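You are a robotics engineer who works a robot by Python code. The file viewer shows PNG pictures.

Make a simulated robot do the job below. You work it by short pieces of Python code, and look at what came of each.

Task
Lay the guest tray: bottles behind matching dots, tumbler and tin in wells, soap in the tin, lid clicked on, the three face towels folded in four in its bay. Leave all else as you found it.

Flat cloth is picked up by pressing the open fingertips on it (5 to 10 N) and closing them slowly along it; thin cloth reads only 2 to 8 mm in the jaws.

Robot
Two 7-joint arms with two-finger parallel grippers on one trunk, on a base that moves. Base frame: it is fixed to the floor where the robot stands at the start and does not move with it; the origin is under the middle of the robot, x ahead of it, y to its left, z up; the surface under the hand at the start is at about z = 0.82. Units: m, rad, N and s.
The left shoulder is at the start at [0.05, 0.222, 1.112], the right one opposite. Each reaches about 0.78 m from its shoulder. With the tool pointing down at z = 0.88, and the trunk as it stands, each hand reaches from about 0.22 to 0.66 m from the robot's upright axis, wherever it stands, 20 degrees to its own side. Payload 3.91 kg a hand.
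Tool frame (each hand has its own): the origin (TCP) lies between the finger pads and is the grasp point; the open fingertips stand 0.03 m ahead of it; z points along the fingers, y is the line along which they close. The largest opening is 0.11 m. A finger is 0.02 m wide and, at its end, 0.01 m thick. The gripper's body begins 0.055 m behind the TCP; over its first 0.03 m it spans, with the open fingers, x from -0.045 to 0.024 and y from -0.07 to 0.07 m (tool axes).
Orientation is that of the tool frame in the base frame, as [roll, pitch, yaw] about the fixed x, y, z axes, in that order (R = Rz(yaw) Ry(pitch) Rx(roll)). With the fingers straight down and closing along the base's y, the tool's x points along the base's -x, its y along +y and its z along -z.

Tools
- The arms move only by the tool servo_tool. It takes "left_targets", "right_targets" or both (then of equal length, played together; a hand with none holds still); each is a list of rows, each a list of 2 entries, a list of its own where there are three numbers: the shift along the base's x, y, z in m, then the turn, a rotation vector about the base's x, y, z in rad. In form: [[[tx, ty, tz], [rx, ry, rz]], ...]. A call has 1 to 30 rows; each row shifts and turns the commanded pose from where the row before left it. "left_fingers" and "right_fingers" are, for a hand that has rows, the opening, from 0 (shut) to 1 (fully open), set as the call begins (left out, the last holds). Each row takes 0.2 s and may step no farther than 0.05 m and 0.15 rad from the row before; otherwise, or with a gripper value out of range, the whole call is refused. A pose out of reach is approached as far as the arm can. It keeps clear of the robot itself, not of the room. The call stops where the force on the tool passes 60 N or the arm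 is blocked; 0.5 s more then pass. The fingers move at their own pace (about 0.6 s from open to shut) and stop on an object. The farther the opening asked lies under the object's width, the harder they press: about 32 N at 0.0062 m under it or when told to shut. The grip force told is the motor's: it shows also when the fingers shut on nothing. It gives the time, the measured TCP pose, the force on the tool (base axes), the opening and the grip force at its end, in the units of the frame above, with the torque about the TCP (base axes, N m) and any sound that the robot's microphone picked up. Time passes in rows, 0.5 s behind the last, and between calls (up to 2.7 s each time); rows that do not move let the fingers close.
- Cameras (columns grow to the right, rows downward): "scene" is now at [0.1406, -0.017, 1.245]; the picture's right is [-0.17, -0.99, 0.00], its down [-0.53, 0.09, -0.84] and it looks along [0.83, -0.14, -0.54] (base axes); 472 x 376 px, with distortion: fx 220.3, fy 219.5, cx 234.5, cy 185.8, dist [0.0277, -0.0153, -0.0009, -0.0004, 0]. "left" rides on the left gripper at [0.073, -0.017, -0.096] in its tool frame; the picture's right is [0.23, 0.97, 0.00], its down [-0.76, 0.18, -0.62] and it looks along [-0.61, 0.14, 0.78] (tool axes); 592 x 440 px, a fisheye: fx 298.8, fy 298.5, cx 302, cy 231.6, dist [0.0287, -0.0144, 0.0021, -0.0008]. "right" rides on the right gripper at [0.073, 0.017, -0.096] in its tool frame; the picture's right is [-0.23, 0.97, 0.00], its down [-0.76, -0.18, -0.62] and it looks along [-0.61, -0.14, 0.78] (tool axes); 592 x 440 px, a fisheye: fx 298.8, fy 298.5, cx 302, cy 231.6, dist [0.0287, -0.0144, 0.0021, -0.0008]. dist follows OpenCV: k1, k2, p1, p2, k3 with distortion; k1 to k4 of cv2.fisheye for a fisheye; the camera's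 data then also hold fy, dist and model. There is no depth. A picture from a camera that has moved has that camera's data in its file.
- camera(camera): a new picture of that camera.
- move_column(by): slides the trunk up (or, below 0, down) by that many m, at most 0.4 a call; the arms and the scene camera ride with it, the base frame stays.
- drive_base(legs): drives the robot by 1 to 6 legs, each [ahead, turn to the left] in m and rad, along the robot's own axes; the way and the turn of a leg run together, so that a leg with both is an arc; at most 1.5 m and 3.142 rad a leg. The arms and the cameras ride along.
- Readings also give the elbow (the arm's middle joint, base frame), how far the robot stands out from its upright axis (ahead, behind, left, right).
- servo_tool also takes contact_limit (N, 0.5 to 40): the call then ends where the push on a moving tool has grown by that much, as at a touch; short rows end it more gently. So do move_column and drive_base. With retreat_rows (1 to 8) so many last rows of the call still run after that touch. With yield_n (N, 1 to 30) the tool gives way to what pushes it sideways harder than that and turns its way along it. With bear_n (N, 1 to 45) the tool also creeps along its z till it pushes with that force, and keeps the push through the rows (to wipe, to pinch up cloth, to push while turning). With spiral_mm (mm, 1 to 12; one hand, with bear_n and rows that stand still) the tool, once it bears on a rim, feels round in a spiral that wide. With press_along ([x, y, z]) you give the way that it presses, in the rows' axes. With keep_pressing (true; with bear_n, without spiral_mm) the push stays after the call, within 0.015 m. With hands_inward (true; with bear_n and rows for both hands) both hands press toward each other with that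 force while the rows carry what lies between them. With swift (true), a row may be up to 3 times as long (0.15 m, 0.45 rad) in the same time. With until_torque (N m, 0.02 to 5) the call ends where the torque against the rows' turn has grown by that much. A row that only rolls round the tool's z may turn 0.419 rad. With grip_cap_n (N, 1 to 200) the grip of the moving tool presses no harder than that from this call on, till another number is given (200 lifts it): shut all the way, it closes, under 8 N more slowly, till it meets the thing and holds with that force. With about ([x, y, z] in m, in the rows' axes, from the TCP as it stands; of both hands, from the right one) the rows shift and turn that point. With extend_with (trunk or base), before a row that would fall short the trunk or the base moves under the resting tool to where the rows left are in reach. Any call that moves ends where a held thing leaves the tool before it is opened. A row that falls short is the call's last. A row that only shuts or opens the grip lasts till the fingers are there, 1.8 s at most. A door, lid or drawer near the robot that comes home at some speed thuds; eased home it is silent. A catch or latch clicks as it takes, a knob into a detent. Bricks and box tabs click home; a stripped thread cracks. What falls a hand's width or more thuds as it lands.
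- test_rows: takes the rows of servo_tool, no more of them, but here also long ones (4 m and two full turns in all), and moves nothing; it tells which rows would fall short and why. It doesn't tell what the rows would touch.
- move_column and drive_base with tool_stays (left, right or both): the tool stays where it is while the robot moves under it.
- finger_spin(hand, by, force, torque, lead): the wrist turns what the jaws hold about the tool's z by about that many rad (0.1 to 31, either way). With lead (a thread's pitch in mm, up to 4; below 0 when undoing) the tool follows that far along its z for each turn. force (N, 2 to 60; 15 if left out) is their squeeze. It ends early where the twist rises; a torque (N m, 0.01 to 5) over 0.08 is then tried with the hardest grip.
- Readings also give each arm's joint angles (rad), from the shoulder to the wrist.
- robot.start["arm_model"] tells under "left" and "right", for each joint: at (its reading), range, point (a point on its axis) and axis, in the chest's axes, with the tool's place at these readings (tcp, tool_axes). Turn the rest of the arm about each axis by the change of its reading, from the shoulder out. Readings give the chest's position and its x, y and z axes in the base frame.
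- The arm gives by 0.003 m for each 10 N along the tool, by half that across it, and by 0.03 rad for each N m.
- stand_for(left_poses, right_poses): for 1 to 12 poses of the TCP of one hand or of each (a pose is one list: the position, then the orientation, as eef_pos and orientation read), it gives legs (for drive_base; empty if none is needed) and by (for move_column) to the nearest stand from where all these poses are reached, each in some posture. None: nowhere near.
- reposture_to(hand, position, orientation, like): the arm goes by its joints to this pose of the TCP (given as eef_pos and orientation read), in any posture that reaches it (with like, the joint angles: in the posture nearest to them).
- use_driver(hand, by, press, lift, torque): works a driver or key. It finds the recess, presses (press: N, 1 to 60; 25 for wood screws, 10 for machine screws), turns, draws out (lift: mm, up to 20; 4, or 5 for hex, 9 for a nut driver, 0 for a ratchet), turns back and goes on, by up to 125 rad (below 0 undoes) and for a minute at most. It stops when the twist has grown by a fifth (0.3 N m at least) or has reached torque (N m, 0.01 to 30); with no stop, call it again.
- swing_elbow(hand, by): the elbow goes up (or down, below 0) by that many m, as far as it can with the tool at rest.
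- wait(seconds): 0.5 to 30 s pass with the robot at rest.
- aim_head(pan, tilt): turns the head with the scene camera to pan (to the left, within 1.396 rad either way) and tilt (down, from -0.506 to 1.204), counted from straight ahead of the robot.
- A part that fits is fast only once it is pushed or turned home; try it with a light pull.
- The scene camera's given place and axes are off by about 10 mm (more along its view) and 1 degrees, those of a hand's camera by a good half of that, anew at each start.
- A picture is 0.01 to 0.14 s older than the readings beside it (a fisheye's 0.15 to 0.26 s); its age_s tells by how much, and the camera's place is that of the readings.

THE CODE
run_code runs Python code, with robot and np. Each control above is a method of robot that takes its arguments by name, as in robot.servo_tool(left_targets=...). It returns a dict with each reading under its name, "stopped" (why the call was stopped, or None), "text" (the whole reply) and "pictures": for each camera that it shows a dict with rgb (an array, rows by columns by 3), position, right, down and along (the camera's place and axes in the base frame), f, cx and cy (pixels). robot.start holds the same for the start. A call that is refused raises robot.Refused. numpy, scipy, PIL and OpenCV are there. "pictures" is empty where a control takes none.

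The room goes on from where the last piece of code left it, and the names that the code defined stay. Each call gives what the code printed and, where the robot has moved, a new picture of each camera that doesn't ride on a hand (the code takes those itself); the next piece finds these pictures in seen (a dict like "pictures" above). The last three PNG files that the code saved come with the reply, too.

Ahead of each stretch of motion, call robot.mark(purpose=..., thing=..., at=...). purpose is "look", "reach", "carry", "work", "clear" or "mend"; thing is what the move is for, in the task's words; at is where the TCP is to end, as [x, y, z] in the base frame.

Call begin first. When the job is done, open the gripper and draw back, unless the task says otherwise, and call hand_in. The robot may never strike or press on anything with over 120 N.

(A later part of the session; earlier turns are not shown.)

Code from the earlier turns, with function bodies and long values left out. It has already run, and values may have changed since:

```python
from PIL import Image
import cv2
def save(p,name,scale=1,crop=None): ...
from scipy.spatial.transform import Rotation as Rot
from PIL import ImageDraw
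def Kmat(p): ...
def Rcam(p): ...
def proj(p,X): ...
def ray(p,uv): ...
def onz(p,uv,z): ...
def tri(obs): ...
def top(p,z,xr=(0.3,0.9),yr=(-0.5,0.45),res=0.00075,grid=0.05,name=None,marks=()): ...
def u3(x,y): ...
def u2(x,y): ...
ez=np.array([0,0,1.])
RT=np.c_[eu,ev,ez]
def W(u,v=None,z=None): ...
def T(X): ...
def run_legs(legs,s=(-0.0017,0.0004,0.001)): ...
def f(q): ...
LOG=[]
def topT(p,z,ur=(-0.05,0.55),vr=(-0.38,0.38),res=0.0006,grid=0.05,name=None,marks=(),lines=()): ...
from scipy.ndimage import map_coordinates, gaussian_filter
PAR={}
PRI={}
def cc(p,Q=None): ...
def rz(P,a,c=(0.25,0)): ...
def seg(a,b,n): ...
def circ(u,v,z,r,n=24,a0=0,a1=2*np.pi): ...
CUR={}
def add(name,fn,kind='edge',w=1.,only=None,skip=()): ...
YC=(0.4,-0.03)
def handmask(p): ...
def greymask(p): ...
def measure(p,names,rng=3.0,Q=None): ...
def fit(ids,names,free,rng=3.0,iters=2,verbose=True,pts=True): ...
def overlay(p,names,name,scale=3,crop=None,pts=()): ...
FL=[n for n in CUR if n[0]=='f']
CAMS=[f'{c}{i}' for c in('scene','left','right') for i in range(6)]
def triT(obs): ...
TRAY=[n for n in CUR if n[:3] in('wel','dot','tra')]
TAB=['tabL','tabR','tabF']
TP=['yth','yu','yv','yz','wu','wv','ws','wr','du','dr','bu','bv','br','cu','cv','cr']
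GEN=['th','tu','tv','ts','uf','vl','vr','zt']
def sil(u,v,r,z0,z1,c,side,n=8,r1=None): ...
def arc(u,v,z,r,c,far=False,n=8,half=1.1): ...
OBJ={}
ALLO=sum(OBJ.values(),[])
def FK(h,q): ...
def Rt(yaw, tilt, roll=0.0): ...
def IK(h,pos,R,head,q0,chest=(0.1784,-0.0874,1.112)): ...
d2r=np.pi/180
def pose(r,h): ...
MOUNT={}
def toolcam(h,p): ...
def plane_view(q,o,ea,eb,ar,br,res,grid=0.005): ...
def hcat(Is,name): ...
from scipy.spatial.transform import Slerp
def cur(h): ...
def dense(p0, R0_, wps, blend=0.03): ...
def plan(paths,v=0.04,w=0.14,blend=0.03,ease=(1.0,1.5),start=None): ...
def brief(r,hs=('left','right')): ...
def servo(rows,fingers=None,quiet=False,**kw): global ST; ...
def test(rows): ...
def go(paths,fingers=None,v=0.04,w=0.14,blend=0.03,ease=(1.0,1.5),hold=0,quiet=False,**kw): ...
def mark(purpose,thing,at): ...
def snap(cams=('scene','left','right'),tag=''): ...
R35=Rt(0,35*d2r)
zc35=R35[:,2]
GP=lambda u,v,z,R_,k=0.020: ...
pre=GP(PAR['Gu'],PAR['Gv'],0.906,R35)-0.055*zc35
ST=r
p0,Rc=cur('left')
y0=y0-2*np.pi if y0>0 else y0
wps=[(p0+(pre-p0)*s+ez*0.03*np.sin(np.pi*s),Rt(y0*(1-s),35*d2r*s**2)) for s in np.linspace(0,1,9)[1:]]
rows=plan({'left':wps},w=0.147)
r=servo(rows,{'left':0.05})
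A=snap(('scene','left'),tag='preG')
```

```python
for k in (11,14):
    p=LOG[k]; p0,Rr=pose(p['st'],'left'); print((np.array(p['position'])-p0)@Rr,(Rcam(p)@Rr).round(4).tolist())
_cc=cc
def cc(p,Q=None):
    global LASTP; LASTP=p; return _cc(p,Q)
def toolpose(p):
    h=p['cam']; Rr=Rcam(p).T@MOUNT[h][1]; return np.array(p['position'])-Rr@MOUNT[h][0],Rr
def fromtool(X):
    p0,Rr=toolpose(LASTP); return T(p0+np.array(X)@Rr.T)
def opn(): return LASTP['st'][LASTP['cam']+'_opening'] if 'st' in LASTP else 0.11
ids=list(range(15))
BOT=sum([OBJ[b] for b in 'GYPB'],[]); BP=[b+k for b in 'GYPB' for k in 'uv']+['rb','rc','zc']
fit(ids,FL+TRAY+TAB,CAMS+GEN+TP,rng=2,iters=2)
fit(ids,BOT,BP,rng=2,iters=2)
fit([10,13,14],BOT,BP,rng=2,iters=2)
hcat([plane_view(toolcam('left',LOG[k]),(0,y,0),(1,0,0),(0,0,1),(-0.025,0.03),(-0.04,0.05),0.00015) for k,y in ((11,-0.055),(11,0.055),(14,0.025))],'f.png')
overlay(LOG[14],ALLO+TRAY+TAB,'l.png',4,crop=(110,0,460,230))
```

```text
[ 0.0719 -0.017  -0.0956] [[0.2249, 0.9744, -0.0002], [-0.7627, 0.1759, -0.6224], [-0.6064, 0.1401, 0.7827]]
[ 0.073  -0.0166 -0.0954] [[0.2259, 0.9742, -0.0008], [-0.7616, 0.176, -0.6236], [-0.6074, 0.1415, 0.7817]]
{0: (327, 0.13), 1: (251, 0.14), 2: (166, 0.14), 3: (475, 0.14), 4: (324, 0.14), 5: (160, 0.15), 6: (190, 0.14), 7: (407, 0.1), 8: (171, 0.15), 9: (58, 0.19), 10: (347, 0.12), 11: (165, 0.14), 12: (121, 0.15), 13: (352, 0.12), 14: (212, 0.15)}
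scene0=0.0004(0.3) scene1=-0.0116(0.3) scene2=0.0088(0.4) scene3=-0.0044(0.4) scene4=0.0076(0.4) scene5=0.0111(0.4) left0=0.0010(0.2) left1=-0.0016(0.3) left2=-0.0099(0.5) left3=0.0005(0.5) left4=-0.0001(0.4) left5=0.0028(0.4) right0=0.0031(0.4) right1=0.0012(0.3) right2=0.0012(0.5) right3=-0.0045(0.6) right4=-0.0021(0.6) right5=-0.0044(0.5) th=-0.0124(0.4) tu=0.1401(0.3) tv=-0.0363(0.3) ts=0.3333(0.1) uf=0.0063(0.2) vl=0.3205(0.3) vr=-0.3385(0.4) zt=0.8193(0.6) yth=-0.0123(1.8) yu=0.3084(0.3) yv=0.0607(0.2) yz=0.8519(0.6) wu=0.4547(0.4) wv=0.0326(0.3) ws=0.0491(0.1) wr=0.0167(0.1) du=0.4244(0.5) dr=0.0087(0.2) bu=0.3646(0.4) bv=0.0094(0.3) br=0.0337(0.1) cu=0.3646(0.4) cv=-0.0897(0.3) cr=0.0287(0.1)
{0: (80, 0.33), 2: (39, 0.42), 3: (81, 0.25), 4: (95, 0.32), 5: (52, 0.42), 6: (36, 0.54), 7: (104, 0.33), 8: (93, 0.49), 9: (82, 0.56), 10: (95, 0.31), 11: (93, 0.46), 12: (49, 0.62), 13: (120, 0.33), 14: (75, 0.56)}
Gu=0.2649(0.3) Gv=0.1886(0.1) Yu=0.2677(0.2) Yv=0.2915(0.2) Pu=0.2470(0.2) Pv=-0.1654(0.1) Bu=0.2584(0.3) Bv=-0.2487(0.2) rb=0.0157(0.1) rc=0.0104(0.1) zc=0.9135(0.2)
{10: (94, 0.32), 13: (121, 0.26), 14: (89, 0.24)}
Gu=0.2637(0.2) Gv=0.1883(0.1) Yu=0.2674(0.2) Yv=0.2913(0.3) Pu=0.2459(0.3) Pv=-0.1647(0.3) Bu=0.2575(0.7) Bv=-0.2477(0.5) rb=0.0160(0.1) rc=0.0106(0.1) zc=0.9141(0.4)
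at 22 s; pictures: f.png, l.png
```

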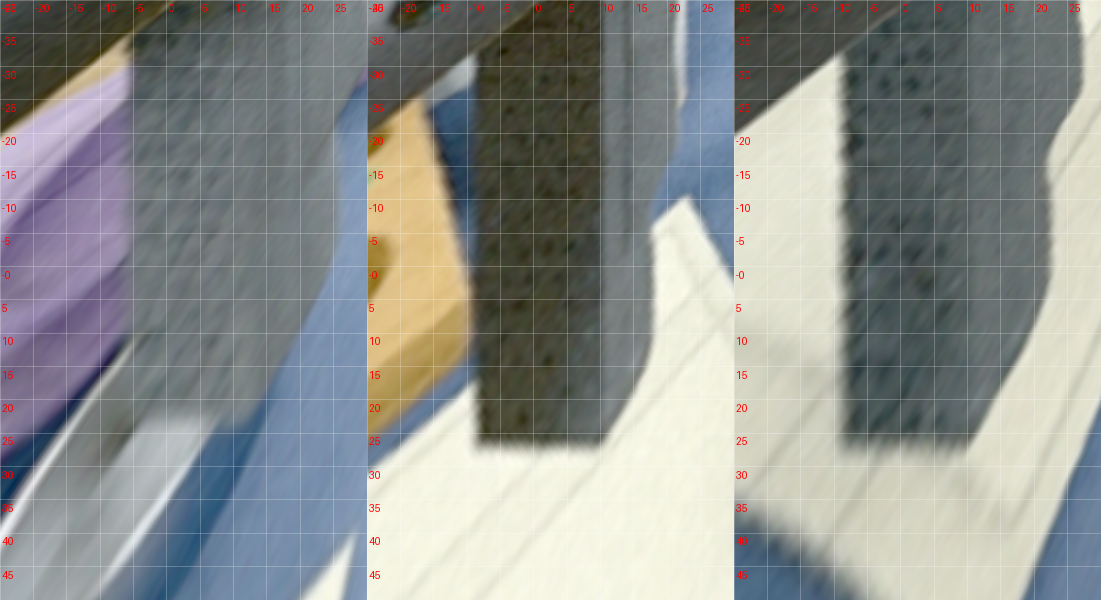

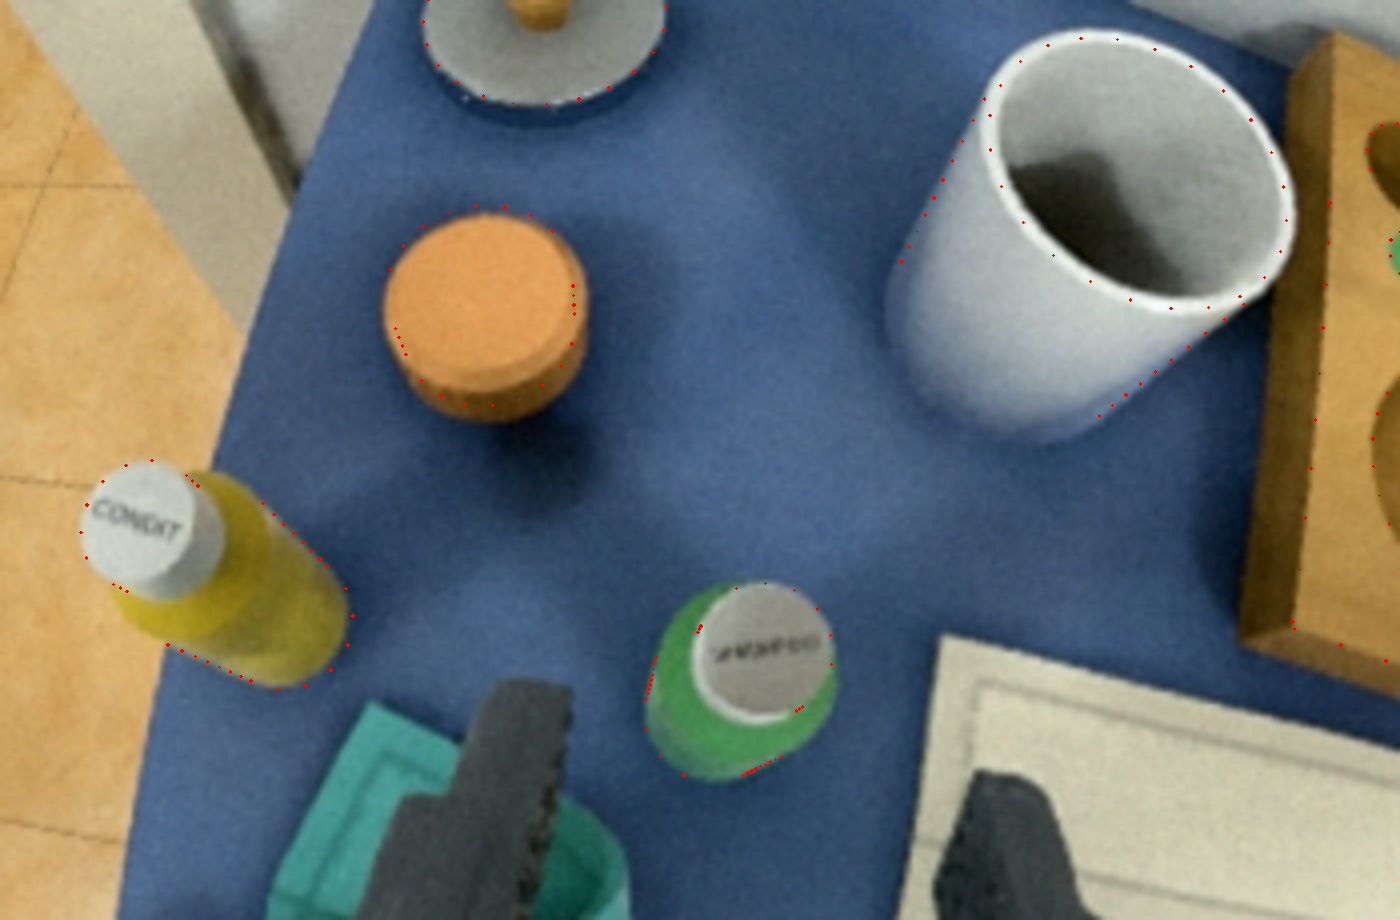

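```python
PAR.update(zcb=0.897,zsh=0.887,Gu=0.264,Gv=0.1884)
for b in 'GYPB':
    add(f'{b}cb',lambda Q,c,b=b:arc(Q[b+'u'],Q[b+'v'],Q['zcb'],Q['rc'],c,False,6,1.0))
    add(f'{b}sh',lambda Q,c,b=b:arc(Q[b+'u'],Q[b+'v'],Q['zsh'],Q['rb'],c,False,6,1.2))
fit([0,6,7,9,10,13,14],[b+'cb' for b in 'GYPB'],['zcb'],rng=2,iters=3)
hcat([overlay(LOG[14],['Ycb','Ysh','Ytop'],None,8,crop=(120,100,210,185)),overlay(LOG[9],['Bcb','Bsh','Btop'],None,8,crop=(180,190,260,275))],'l.png')
```

```text
{0: (16, 0.23), 6: (8, 0.36), 7: (18, 0.1), 9: (8, 0.71), 10: (18, 0.19), 13: (24, 0.22), 14: (17, 0.52)}
zcb=0.8993(0.2)
at 22 s; pictures: l.png
```

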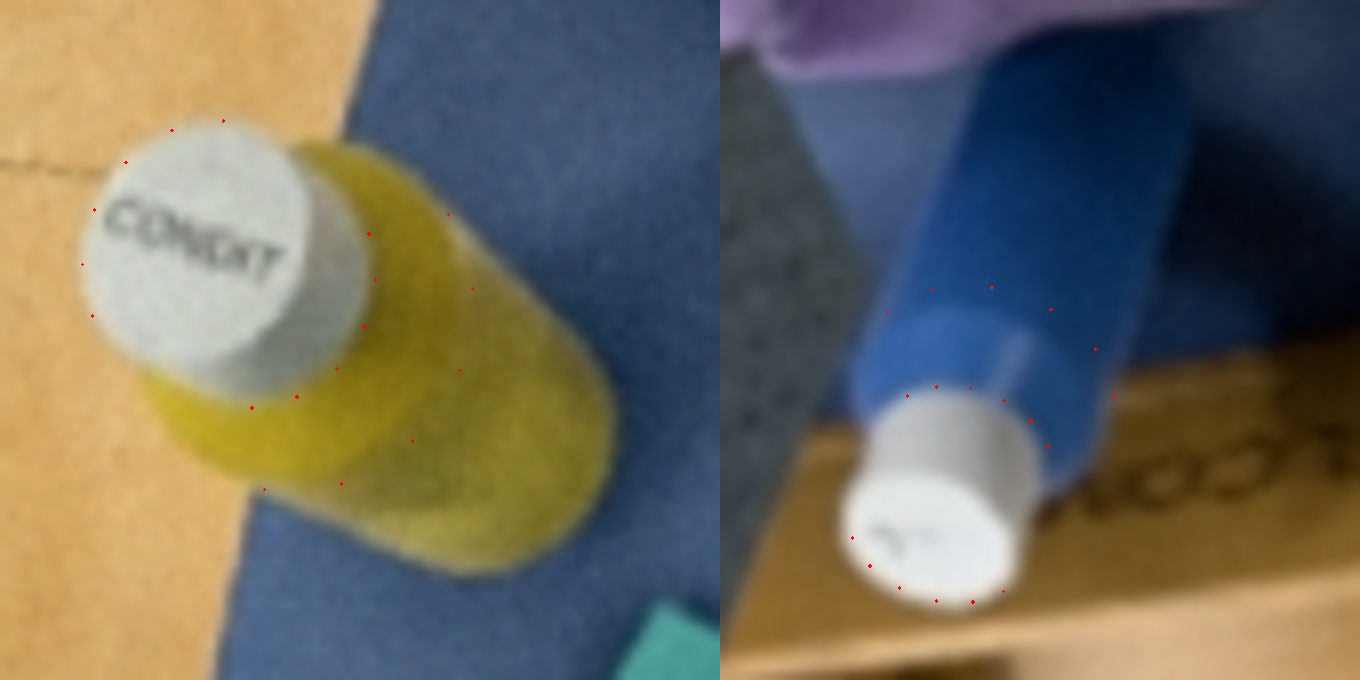

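```python
ZG=0.8825; KG=0.016
def grip(h,op=0.0,**kw):
    return servo({h:[[[0,0,0],[0,0,0]]]},{h:op},**kw)
def wellpos(i): return rz(np.array([[PAR['wu'],PAR['wv']-i*PAR['ws'],0]]),PAR['yth'],YC)[0]
g=GP(PAR['Gu'],PAR['Gv'],ZG,R35,KG)
mark('reach','green bottle',g)
go({'left':[(g-0.03*zc35,R35),(g,R35)]},v=0.025)
r=grip('left')
A=snap(('left',),tag='Ggrip')
overlay(A['left'],OBJ['G']+TRAY,'l.png',2)
```

```text
left T [0.2549 0.1882 0.8956] z [ 0.574 -0.001 -0.819] y [-0.001 -1.     0.   ] F [1.  1.4 1.1] tq [-0.1  0.2  0.2] open 0.0499 0.0 q [ 1.7   1.64 -1.92  2.22 -2.32  1.2   1.34]
t 23.7 chest z 1.1107 | left joints allow a turn about the tool's z of: [4.363, -1.571]
left T [0.2547 0.1883 0.8959] z [ 0.574 -0.001 -0.819] y [-0.001 -1.     0.   ] F [1.2 1.3 1.2] tq [-0.08  0.21  0.22] open 0.0304 32.2 q [ 1.7   1.64 -1.92  2.22 -2.32  1.2   1.34]
t 24.3 chest z 1.1107 | left joints allow a turn about the tool's z of: [4.363, -1.571]
pics {'left': 15}
at 24 s; pictures: scene, l.png
```

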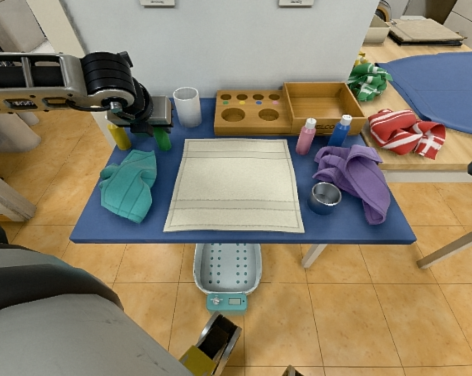

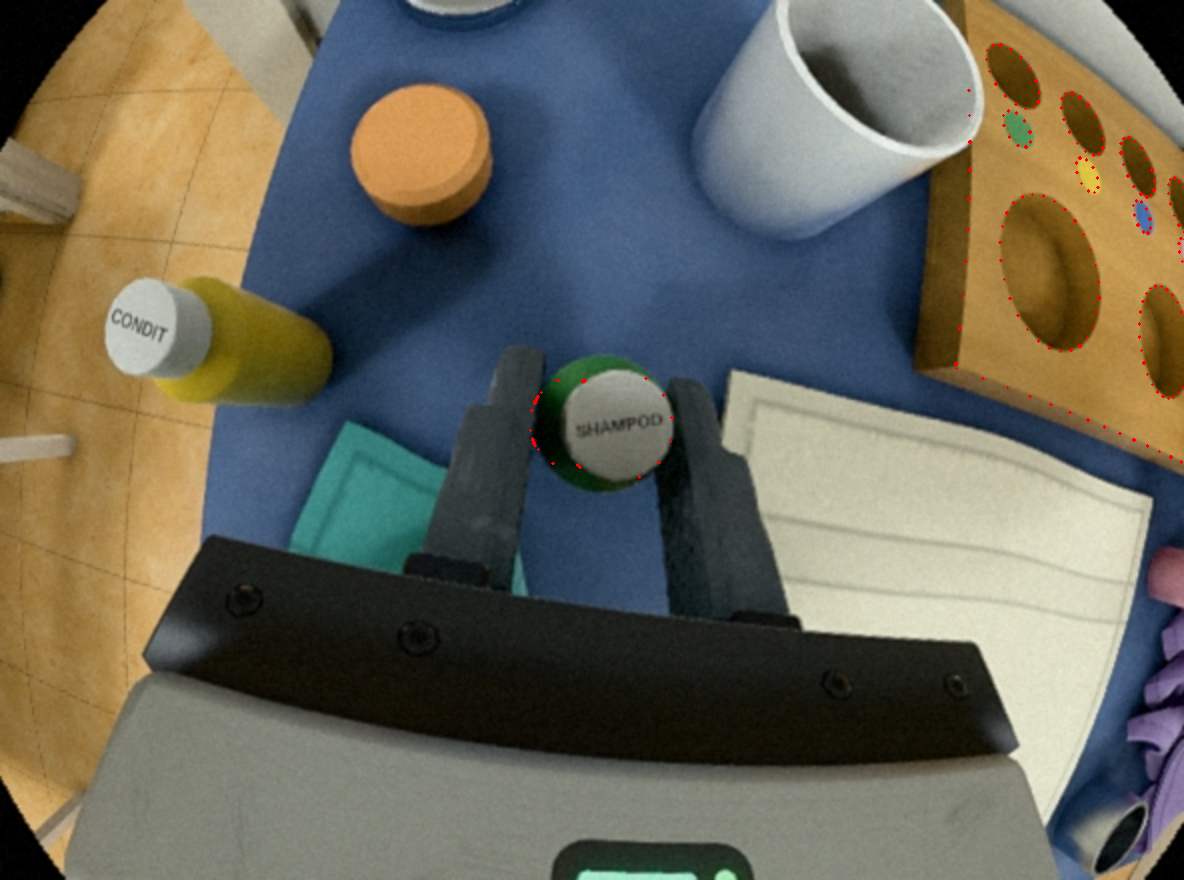

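```python
def held_off(u,v,h='left'):
    t=T(cur(h)[0]); return np.array([t[0]-u,0.,t[2]-PAR['zt']])   # TCP minus the thing's foot, table axes
off=held_off(PAR['Gu'],PAR['Gv']); print(off)
def above(tg,zb): return W(np.array([tg[0],tg[1],zb])+off)
tg=wellpos(0); t0=T(cur('left')[0])
mark('carry','green bottle',above(tg,0.826))
go({'left':[(W(t0+[0,0,0.05]),R35),(above((0.30,0.06),0.875),R35,0.05),(above(tg,0.875),R35,0.015),(above(tg,0.859),R35)]},v=0.035)
A=snap(('scene','left'),tag='Gabove')
overlay(A['left'],TRAY,'l.png',2); overlay(A['scene'],TRAY,'s.png',6,crop=(140,20,340,150))
```

```text
[-0.0093  0.      0.0766]
left T [0.4465 0.0318 0.936 ] z [ 0.575 -0.001 -0.818] y [ 0.    -1.     0.001] F [-1.1  1.  -0.9] tq [-0.3  -0.01  0.21] open 0.0304 31.9 q [ 1.72  0.82 -1.9   1.19 -1.94  1.07  1.1 ]
t 26.9 chest z 1.1113 | left joints allow a turn about the tool's z of: [4.189, -1.92]
pics {'scene': 16, 'left': 17}
at 27 s; pictures: scene, l.png, s.png
```

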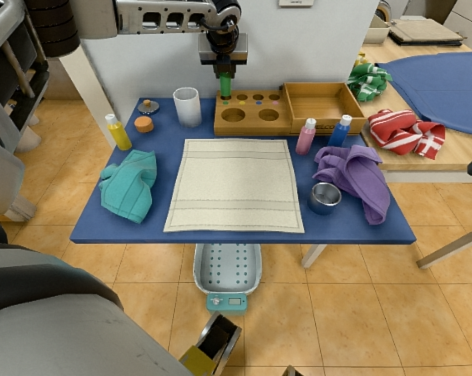

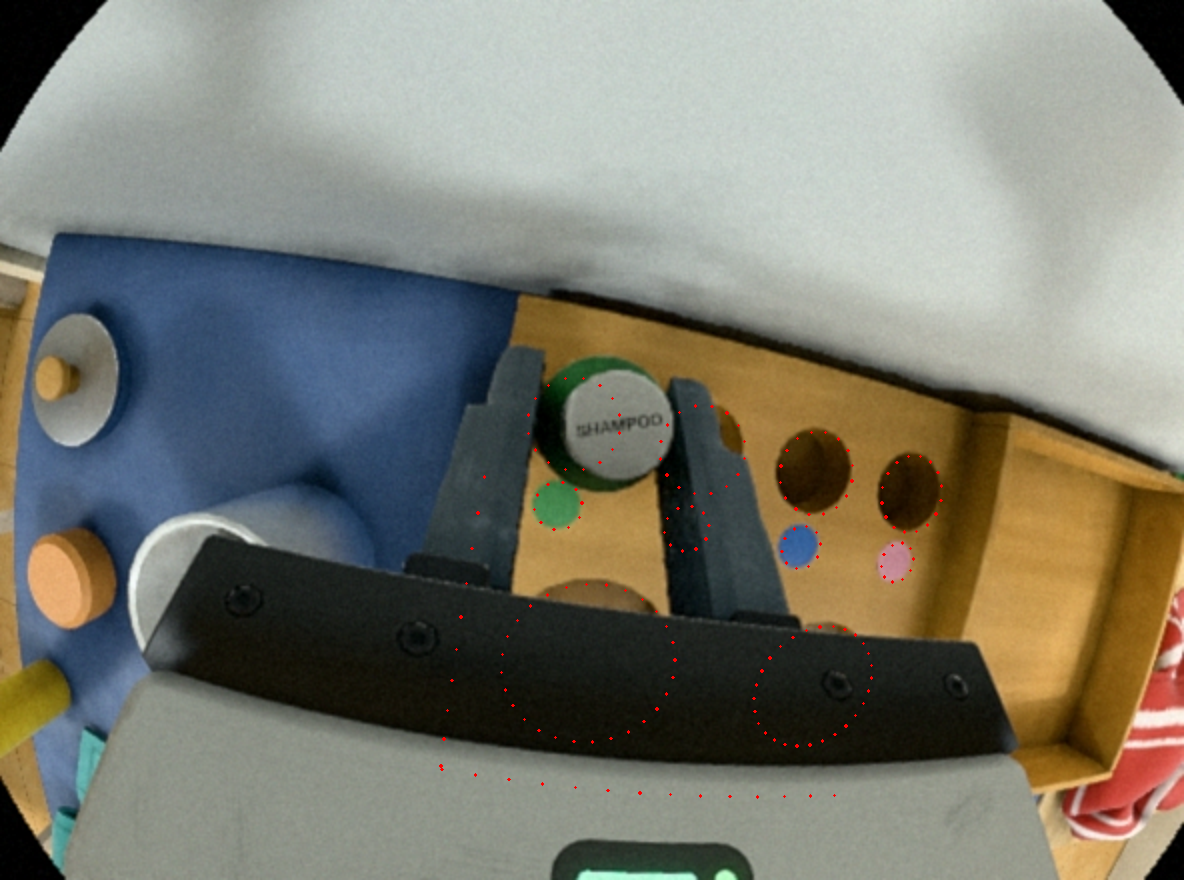

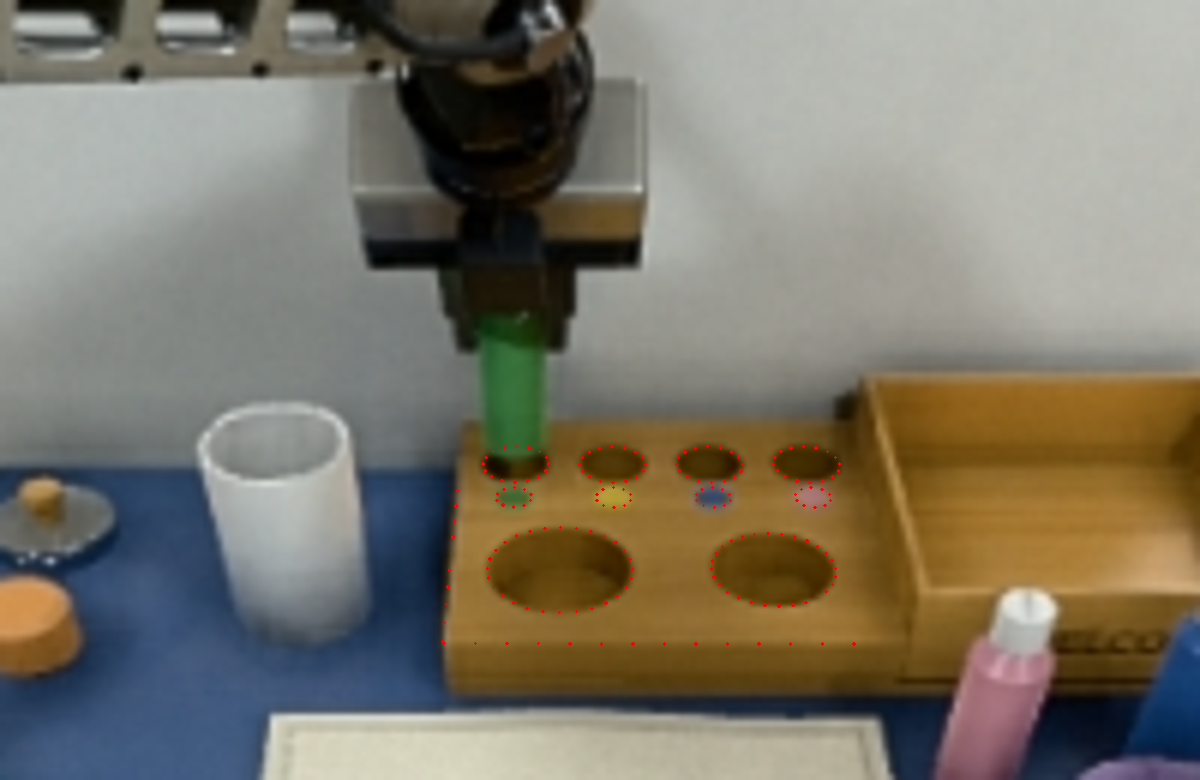

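```python
def local(p,names,rng=2.0,verbose=False):
    # shift of this one picture that best fits known outlines; returns the shift in table axes
    k='p%d'%p['id']; p['stand']=k
    for a in 'xya': PAR.setdefault('st_'+k+a,0.)
    fit([p['id']],names,['st_'+k+'x','st_'+k+'y'],rng=rng,iters=3,verbose=verbose)
    return np.array([PAR['st_'+k+'x'],PAR['st_'+k+'y'],0])@RT
PAR.update(Hu=0.,Hv=0.,Hz=0.,Hr=0.01,Hb=0.)
add('Hcap',lambda Q,c:circ(Q['Hu'],Q['Hv'],Q['Hz'],Q['Hr'],24))
add('Hsh',lambda Q,c:circ(Q['Hu'],Q['Hv'],Q['Hz']-0.022,Q['rb'],24))
for sd in (-1,1): add(f'Hs{sd}',lambda Q,c,sd=sd:sil(Q['Hu'],Q['Hv'],Q['rb'],Q['Hb']+0.008,Q['Hb']+0.04,c,sd))
add('Hbot',lambda Q,c:arc(Q['Hu'],Q['Hv'],Q['Hb']+0.001,Q['rb'],c,False,6))
def nomask(p):
    p['fl']=gaussian_filter(p['rgb'].astype(float),(0.6,0.6,0)); p['mask']=handmask(p)
def bottle_in_hand(pl,ps=None,ref=TRAY):
    t=T(cur('left')[0])-off; sh=local(pl,ref,verbose=False) if ref else 0
    PAR.update(Hu=t[0],Hv=t[1],Hz=t[2]+0.0942,Hr=0.0102,Hb=t[2]); m=pl.get('mask'); nomask(pl)
    fit([pl['id']],['Hcap','Hsh'],['Hu','Hv','Hr'],rng=3,iters=3)
    out=np.array([PAR['Hu'],PAR['Hv']]); print('expected',t,'camera shift',sh,'seen by hand',out)
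    if ps is not None:
        sh=local(ps,ref,rng=1.2); fit([ps['id']],['Hs1','Hs-1','Hbot'],['Hu','Hv'],rng=1.2,iters=3); print('head shift',sh,'seen by head',PAR['Hu'],PAR['Hv'])
    PAR['Hu'],PAR['Hv']=out
    return out
b=bottle_in_hand(A['left'],A['scene']); print('well',tg,'to go',tg[:2]-b)
overlay(A['left'],TRAY+['Hcap','Hsh'],'l.png',5,crop=(230,140,490,310))
```

```text
{17: (47, 0.44)}
Hu=0.4552(0.1) Hv=0.0299(0.1) Hr=0.0105(0.1)
expected [0.4558 0.0318 0.8594] camera shift [-0.0007 -0.0017  0.    ] seen by hand [0.4552 0.0299]
{16: (6, 0.06)}
Hu=0.4617(1.3) Hv=0.0321(1.6)
head shift [-0.0001 -0.0002  0.    ] seen by head 0.4616583054003683 0.03211242234868618
well [0.4554 0.0319 0.    ] to go [0.0002 0.002 ]
at 27 s; pictures: l.png
```

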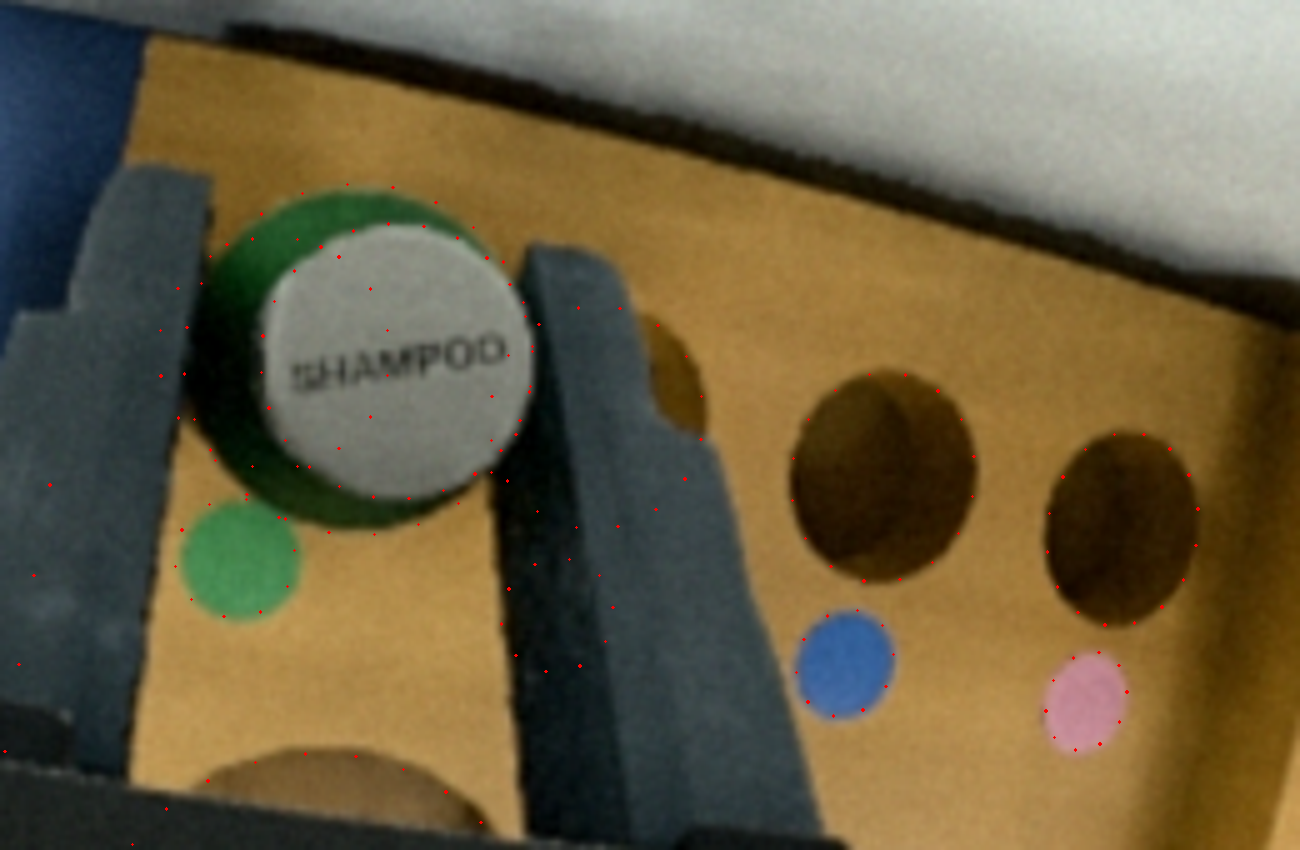

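```python
for k in (16,17): LOG[k]['stand']=''; LOG[k].pop('fl',None)
add('trayB',lambda Q,c:rz(seg((Q['yub'],0.05,Q['yz']),(Q['yub'],-0.12,Q['yz']),14),Q['yth'],YC),only=[17])
add('trayL2',lambda Q,c:rz(seg((0.478,Q['yv'],Q['yz']),(0.492,Q['yv'],Q['yz']),5),Q['yth'],YC),only=[17])
PAR['yub']=0.497
fit([17],['trayB'],['yub'],rng=6)
ids=list(range(18))
fit(ids,FL+TRAY+TAB+['trayB','trayL2'],CAMS+GEN+TP+['yub'],rng=2,iters=3)
b=bottle_in_hand(A['left'],None,TRAY+['trayB','trayL2']); tg=wellpos(0); print('well',tg,'to go',tg[:2]-b)
overlay(A['left'],TRAY+['Hcap','Hsh','trayB','trayL2'],'l.png',5,crop=(230,140,490,310))
```

```text
{17: (13, 0.05)}
yub=0.4972(0.1)
{0: (326, 0.14), 1: (251, 0.13), 2: (167, 0.15), 3: (475, 0.15), 4: (327, 0.17), 5: (159, 0.12), 6: (190, 0.13), 7: (407, 0.11), 8: (173, 0.14), 9: (58, 0.17), 10: (347, 0.13), 11: (165, 0.16), 12: (122, 0.15), 13: (353, 0.12), 14: (210, 0.21), 15: (164, 0.31), 16: (354, 0.11), 17: (79, 0.78)}
scene0=0.0004(0.3) scene1=-0.0121(0.3) scene2=0.0088(0.4) scene3=-0.0045(0.4) scene4=0.0073(0.4) scene5=0.0106(0.3) left0=0.0012(0.2) left1=-0.0010(0.3) left2=-0.0096(0.5) left3=0.0010(0.4) left4=0.0002(0.3) left5=0.0020(0.4) right0=0.0036(0.3) right1=0.0016(0.3) right2=0.0009(0.5) right3=-0.0046(0.5) right4=-0.0017(0.5) right5=-0.0053(0.4) th=-0.0118(0.4) tu=0.1404(0.3) tv=-0.0363(0.3) ts=0.3334(0.1) uf=0.0067(0.2) vl=0.3207(0.2) vr=-0.3382(0.3) zt=0.8197(0.6) yth=-0.0120(1.2) yu=0.3082(0.3) yv=0.0607(0.2) yz=0.8526(0.5) wu=0.4541(0.3) wv=0.0327(0.2) ws=0.0489(0.1) wr=0.0166(0.1) du=0.4240(0.4) dr=0.0086(0.2) bu=0.3642(0.3) bv=0.0097(0.2) br=0.0337(0.1) cu=0.3643(0.3) cv=-0.0892(0.2) cr=0.0286(0.1) yub=0.4966(0.2)
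{17: (47, 0.43)}
Hu=0.4547(0.1) Hv=0.0301(0.1) Hr=0.0105(0.1)
expected [0.4558 0.0318 0.8594] camera shift [-0.0008 -0.0012  0.    ] seen by hand [0.4547 0.0301]
well [0.4548 0.0321 0.    ] to go [0.0001 0.002 ]
at 27 s; pictures: l.png
```

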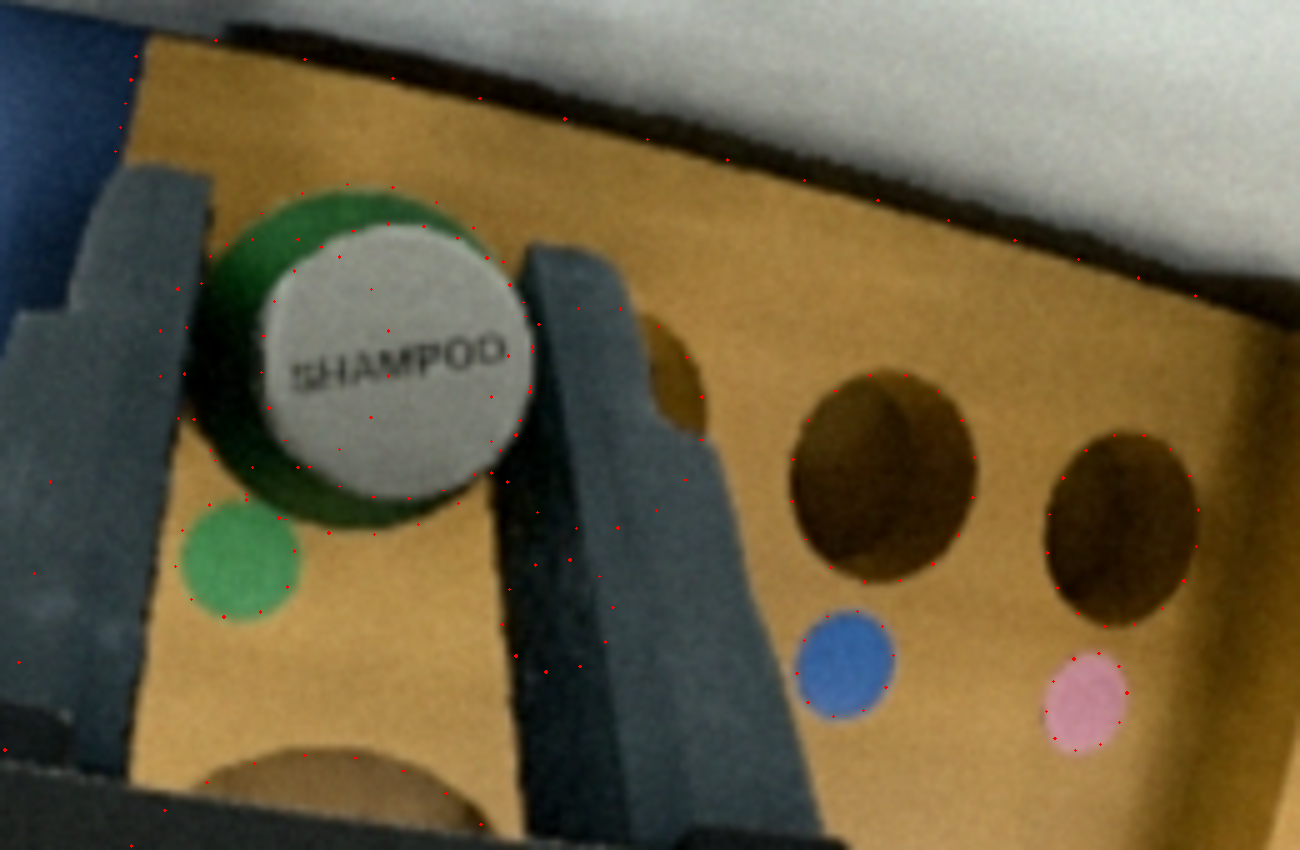

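```python
_cc2=_cc
def cc(p,Q=None):
    global LASTP; LASTP=p; q=_cc2(p,Q); Q=Q or PAR; k='st_'+p.get('stand','')+'z'
    if k in Q: q['position']=q['position']+ez*Q[k]
    return q
def local(p,names,rng=2.0,verbose=False):
    k='p%d'%p['id']; p['stand']=k
    for a in 'xyza': PAR.setdefault('st_'+k+a,0.)
    for a in 'xyz': PRI['st_'+k+a]=(0,0.002)
    fit([p['id']],names,['st_'+k+a for a in 'xyz'],rng=rng,iters=3,verbose=verbose)
    return np.array([PAR['st_'+k+a] for a in 'xyz'])@RT
CUR['trayB']['only']=None; CUR['trayL2']['only']=None
TR2=TRAY+['trayB','trayL2']
b=bottle_in_hand(A['left'],None,TR2); d=tg[:2]-b; print('to go',d)
def insert(d,depth,lim=8,h='left',first=0.003):
    p0,R_=cur(h); p1=p0+RT@np.array([d[0],d[1],-first]); p2=p0+RT@np.array([d[0],d[1],-depth])
    return go({h:[(p1,R_,0),(p2,R_)]},v=0.005,ease=(0.5,0.5),contact_limit=lim)
if np.linalg.norm(d)<0.003:
    r=insert(d,0.040)
    print('foot at',T(cur('left')[0])-off)
```

```text
{17: (48, 0.38)}
Hu=0.4550(0.1) Hv=0.0309(0.1) Hr=0.0107(0.1)
expected [0.4558 0.0318 0.8594] camera shift [-0.0006 -0.0001  0.0021] seen by hand [0.455  0.0309]
to go [-0.0001  0.0012]
left T [0.4467 0.033  0.904 ] z [ 0.575  0.    -0.818] y [ 0.001 -1.     0.   ] F [-0.2  0.6  1.3] tq [-0.16 -0.01  0.17] open 0.0304 32.0 q [ 1.65  0.81 -1.9   1.18 -1.98  1.01  1.14]
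t 29.3 chest z 1.1112 | left joints allow a turn about the tool's z of: [4.189, -1.92] | stopped in row 9 (left hand): the force on the tool changed by as much as was asked; the commanded pose now lies on the row's line, as far along as the tool got
foot at [0.456  0.033  0.8274]
at 29 s; pictures: scene
```

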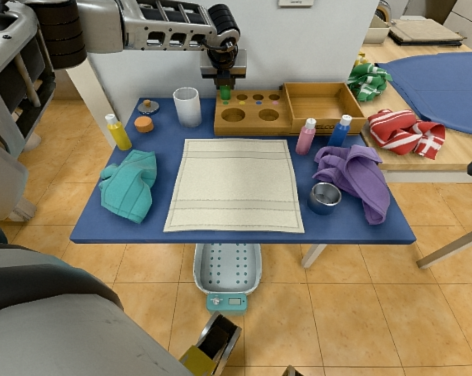

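```python
def pre_of(b,back=0.05): return GP(PAR[b+'u'],PAR[b+'v'],ZG,R35,KG)-back*zc35
p0,_=cur('left')
mark('clear','green bottle',p0-0.06*zc35)
grip('left',0.042,quiet=True)
pr=pre_of('Y')
mark('reach','yellow bottle',pr+0.05*zc35)
go({'left':[(p0-0.075*zc35,R35,0.03),(pr-0.04*zc35,R35,0.035),(pr,R35)]},fingers={'left':0.046},v=0.04)
A=snap(('scene','left'),tag='preY')
def see_bottle(p,b):
    PAR.update(Hu=PAR[b+'u'],Hv=PAR[b+'v'],Hz=PAR['zc'],Hr=0.0104,Hb=PAR['zt']); nomask(p)
    fit([p['id']],['Hcap','Hbot'],['Hu','Hv'],rng=4,iters=3,verbose=False); print(b,'was',round(PAR[b+'u'],4),round(PAR[b+'v'],4),'seen',round(PAR['Hu'],4),round(PAR['Hv'],4))
    return PAR['Hu'],PAR['Hv']
see_bottle(A['left'],'Y')
overlay(A['left'],['Hcap','Hbot']+TRAY,'l.png',2)
```

```text
left T [0.2289 0.2911 0.9373] z [ 0.575  0.    -0.818] y [ 0.001 -1.     0.   ] F [-0.7  1.3 -0.7] tq [-0.13 -0.19  0.12] open 0.0455 0.0 q [ 1.93  2.08 -1.88  2.27 -2.14  1.26  0.84]
t 32.8 chest z 1.1123 | left joints allow a turn about the tool's z of: [4.014, -2.618]
pics {'scene': 18, 'left': 19}
Y was 0.2674 0.2913 seen 0.2674 0.2916
at 33 s; pictures: scene, l.png
```

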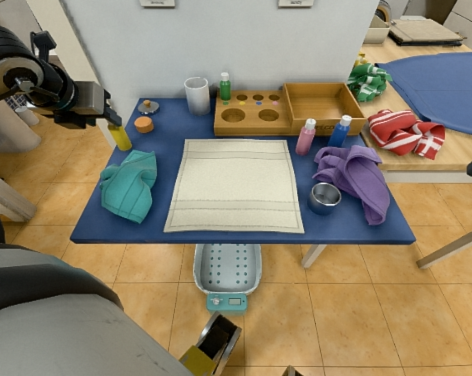

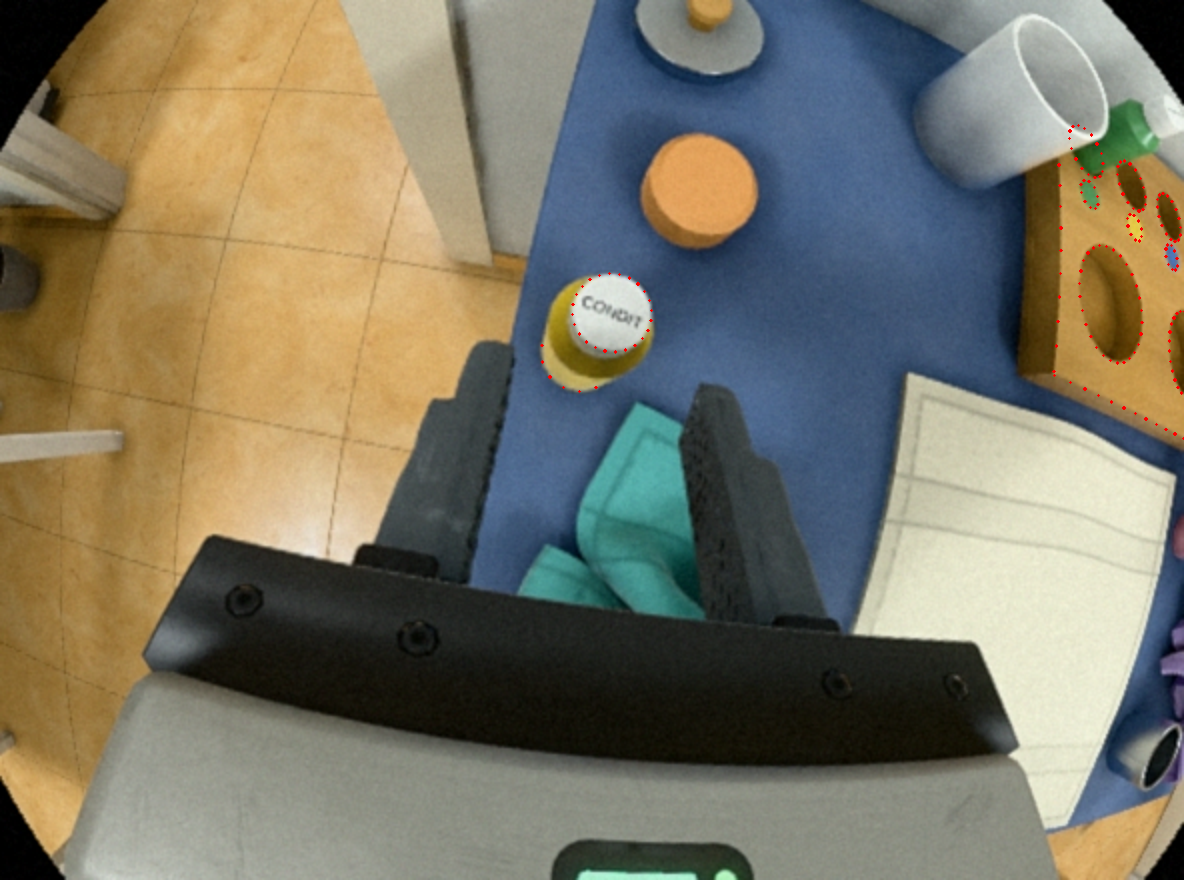

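```python
print(triT([(18,(196.5,82)),(19,u2(1060,77))]))
hcat([overlay(LOG[16],ALLO,None,5,crop=(95,60,235,160)),overlay(LOG[18],ALLO,None,5,crop=(95,60,235,160))],'s.png')
overlay(LOG[18],ALLO+TRAY,'s2.png',3)
overlay(LOG[19],ALLO+TRAY,'l.png',2)
```

```text
(array([0.4382, 0.1114, 0.9054]), [[-0.1, 0.8], [1.5, -1.2]])
at 33 s; pictures: s.png, s2.png, l.png
```

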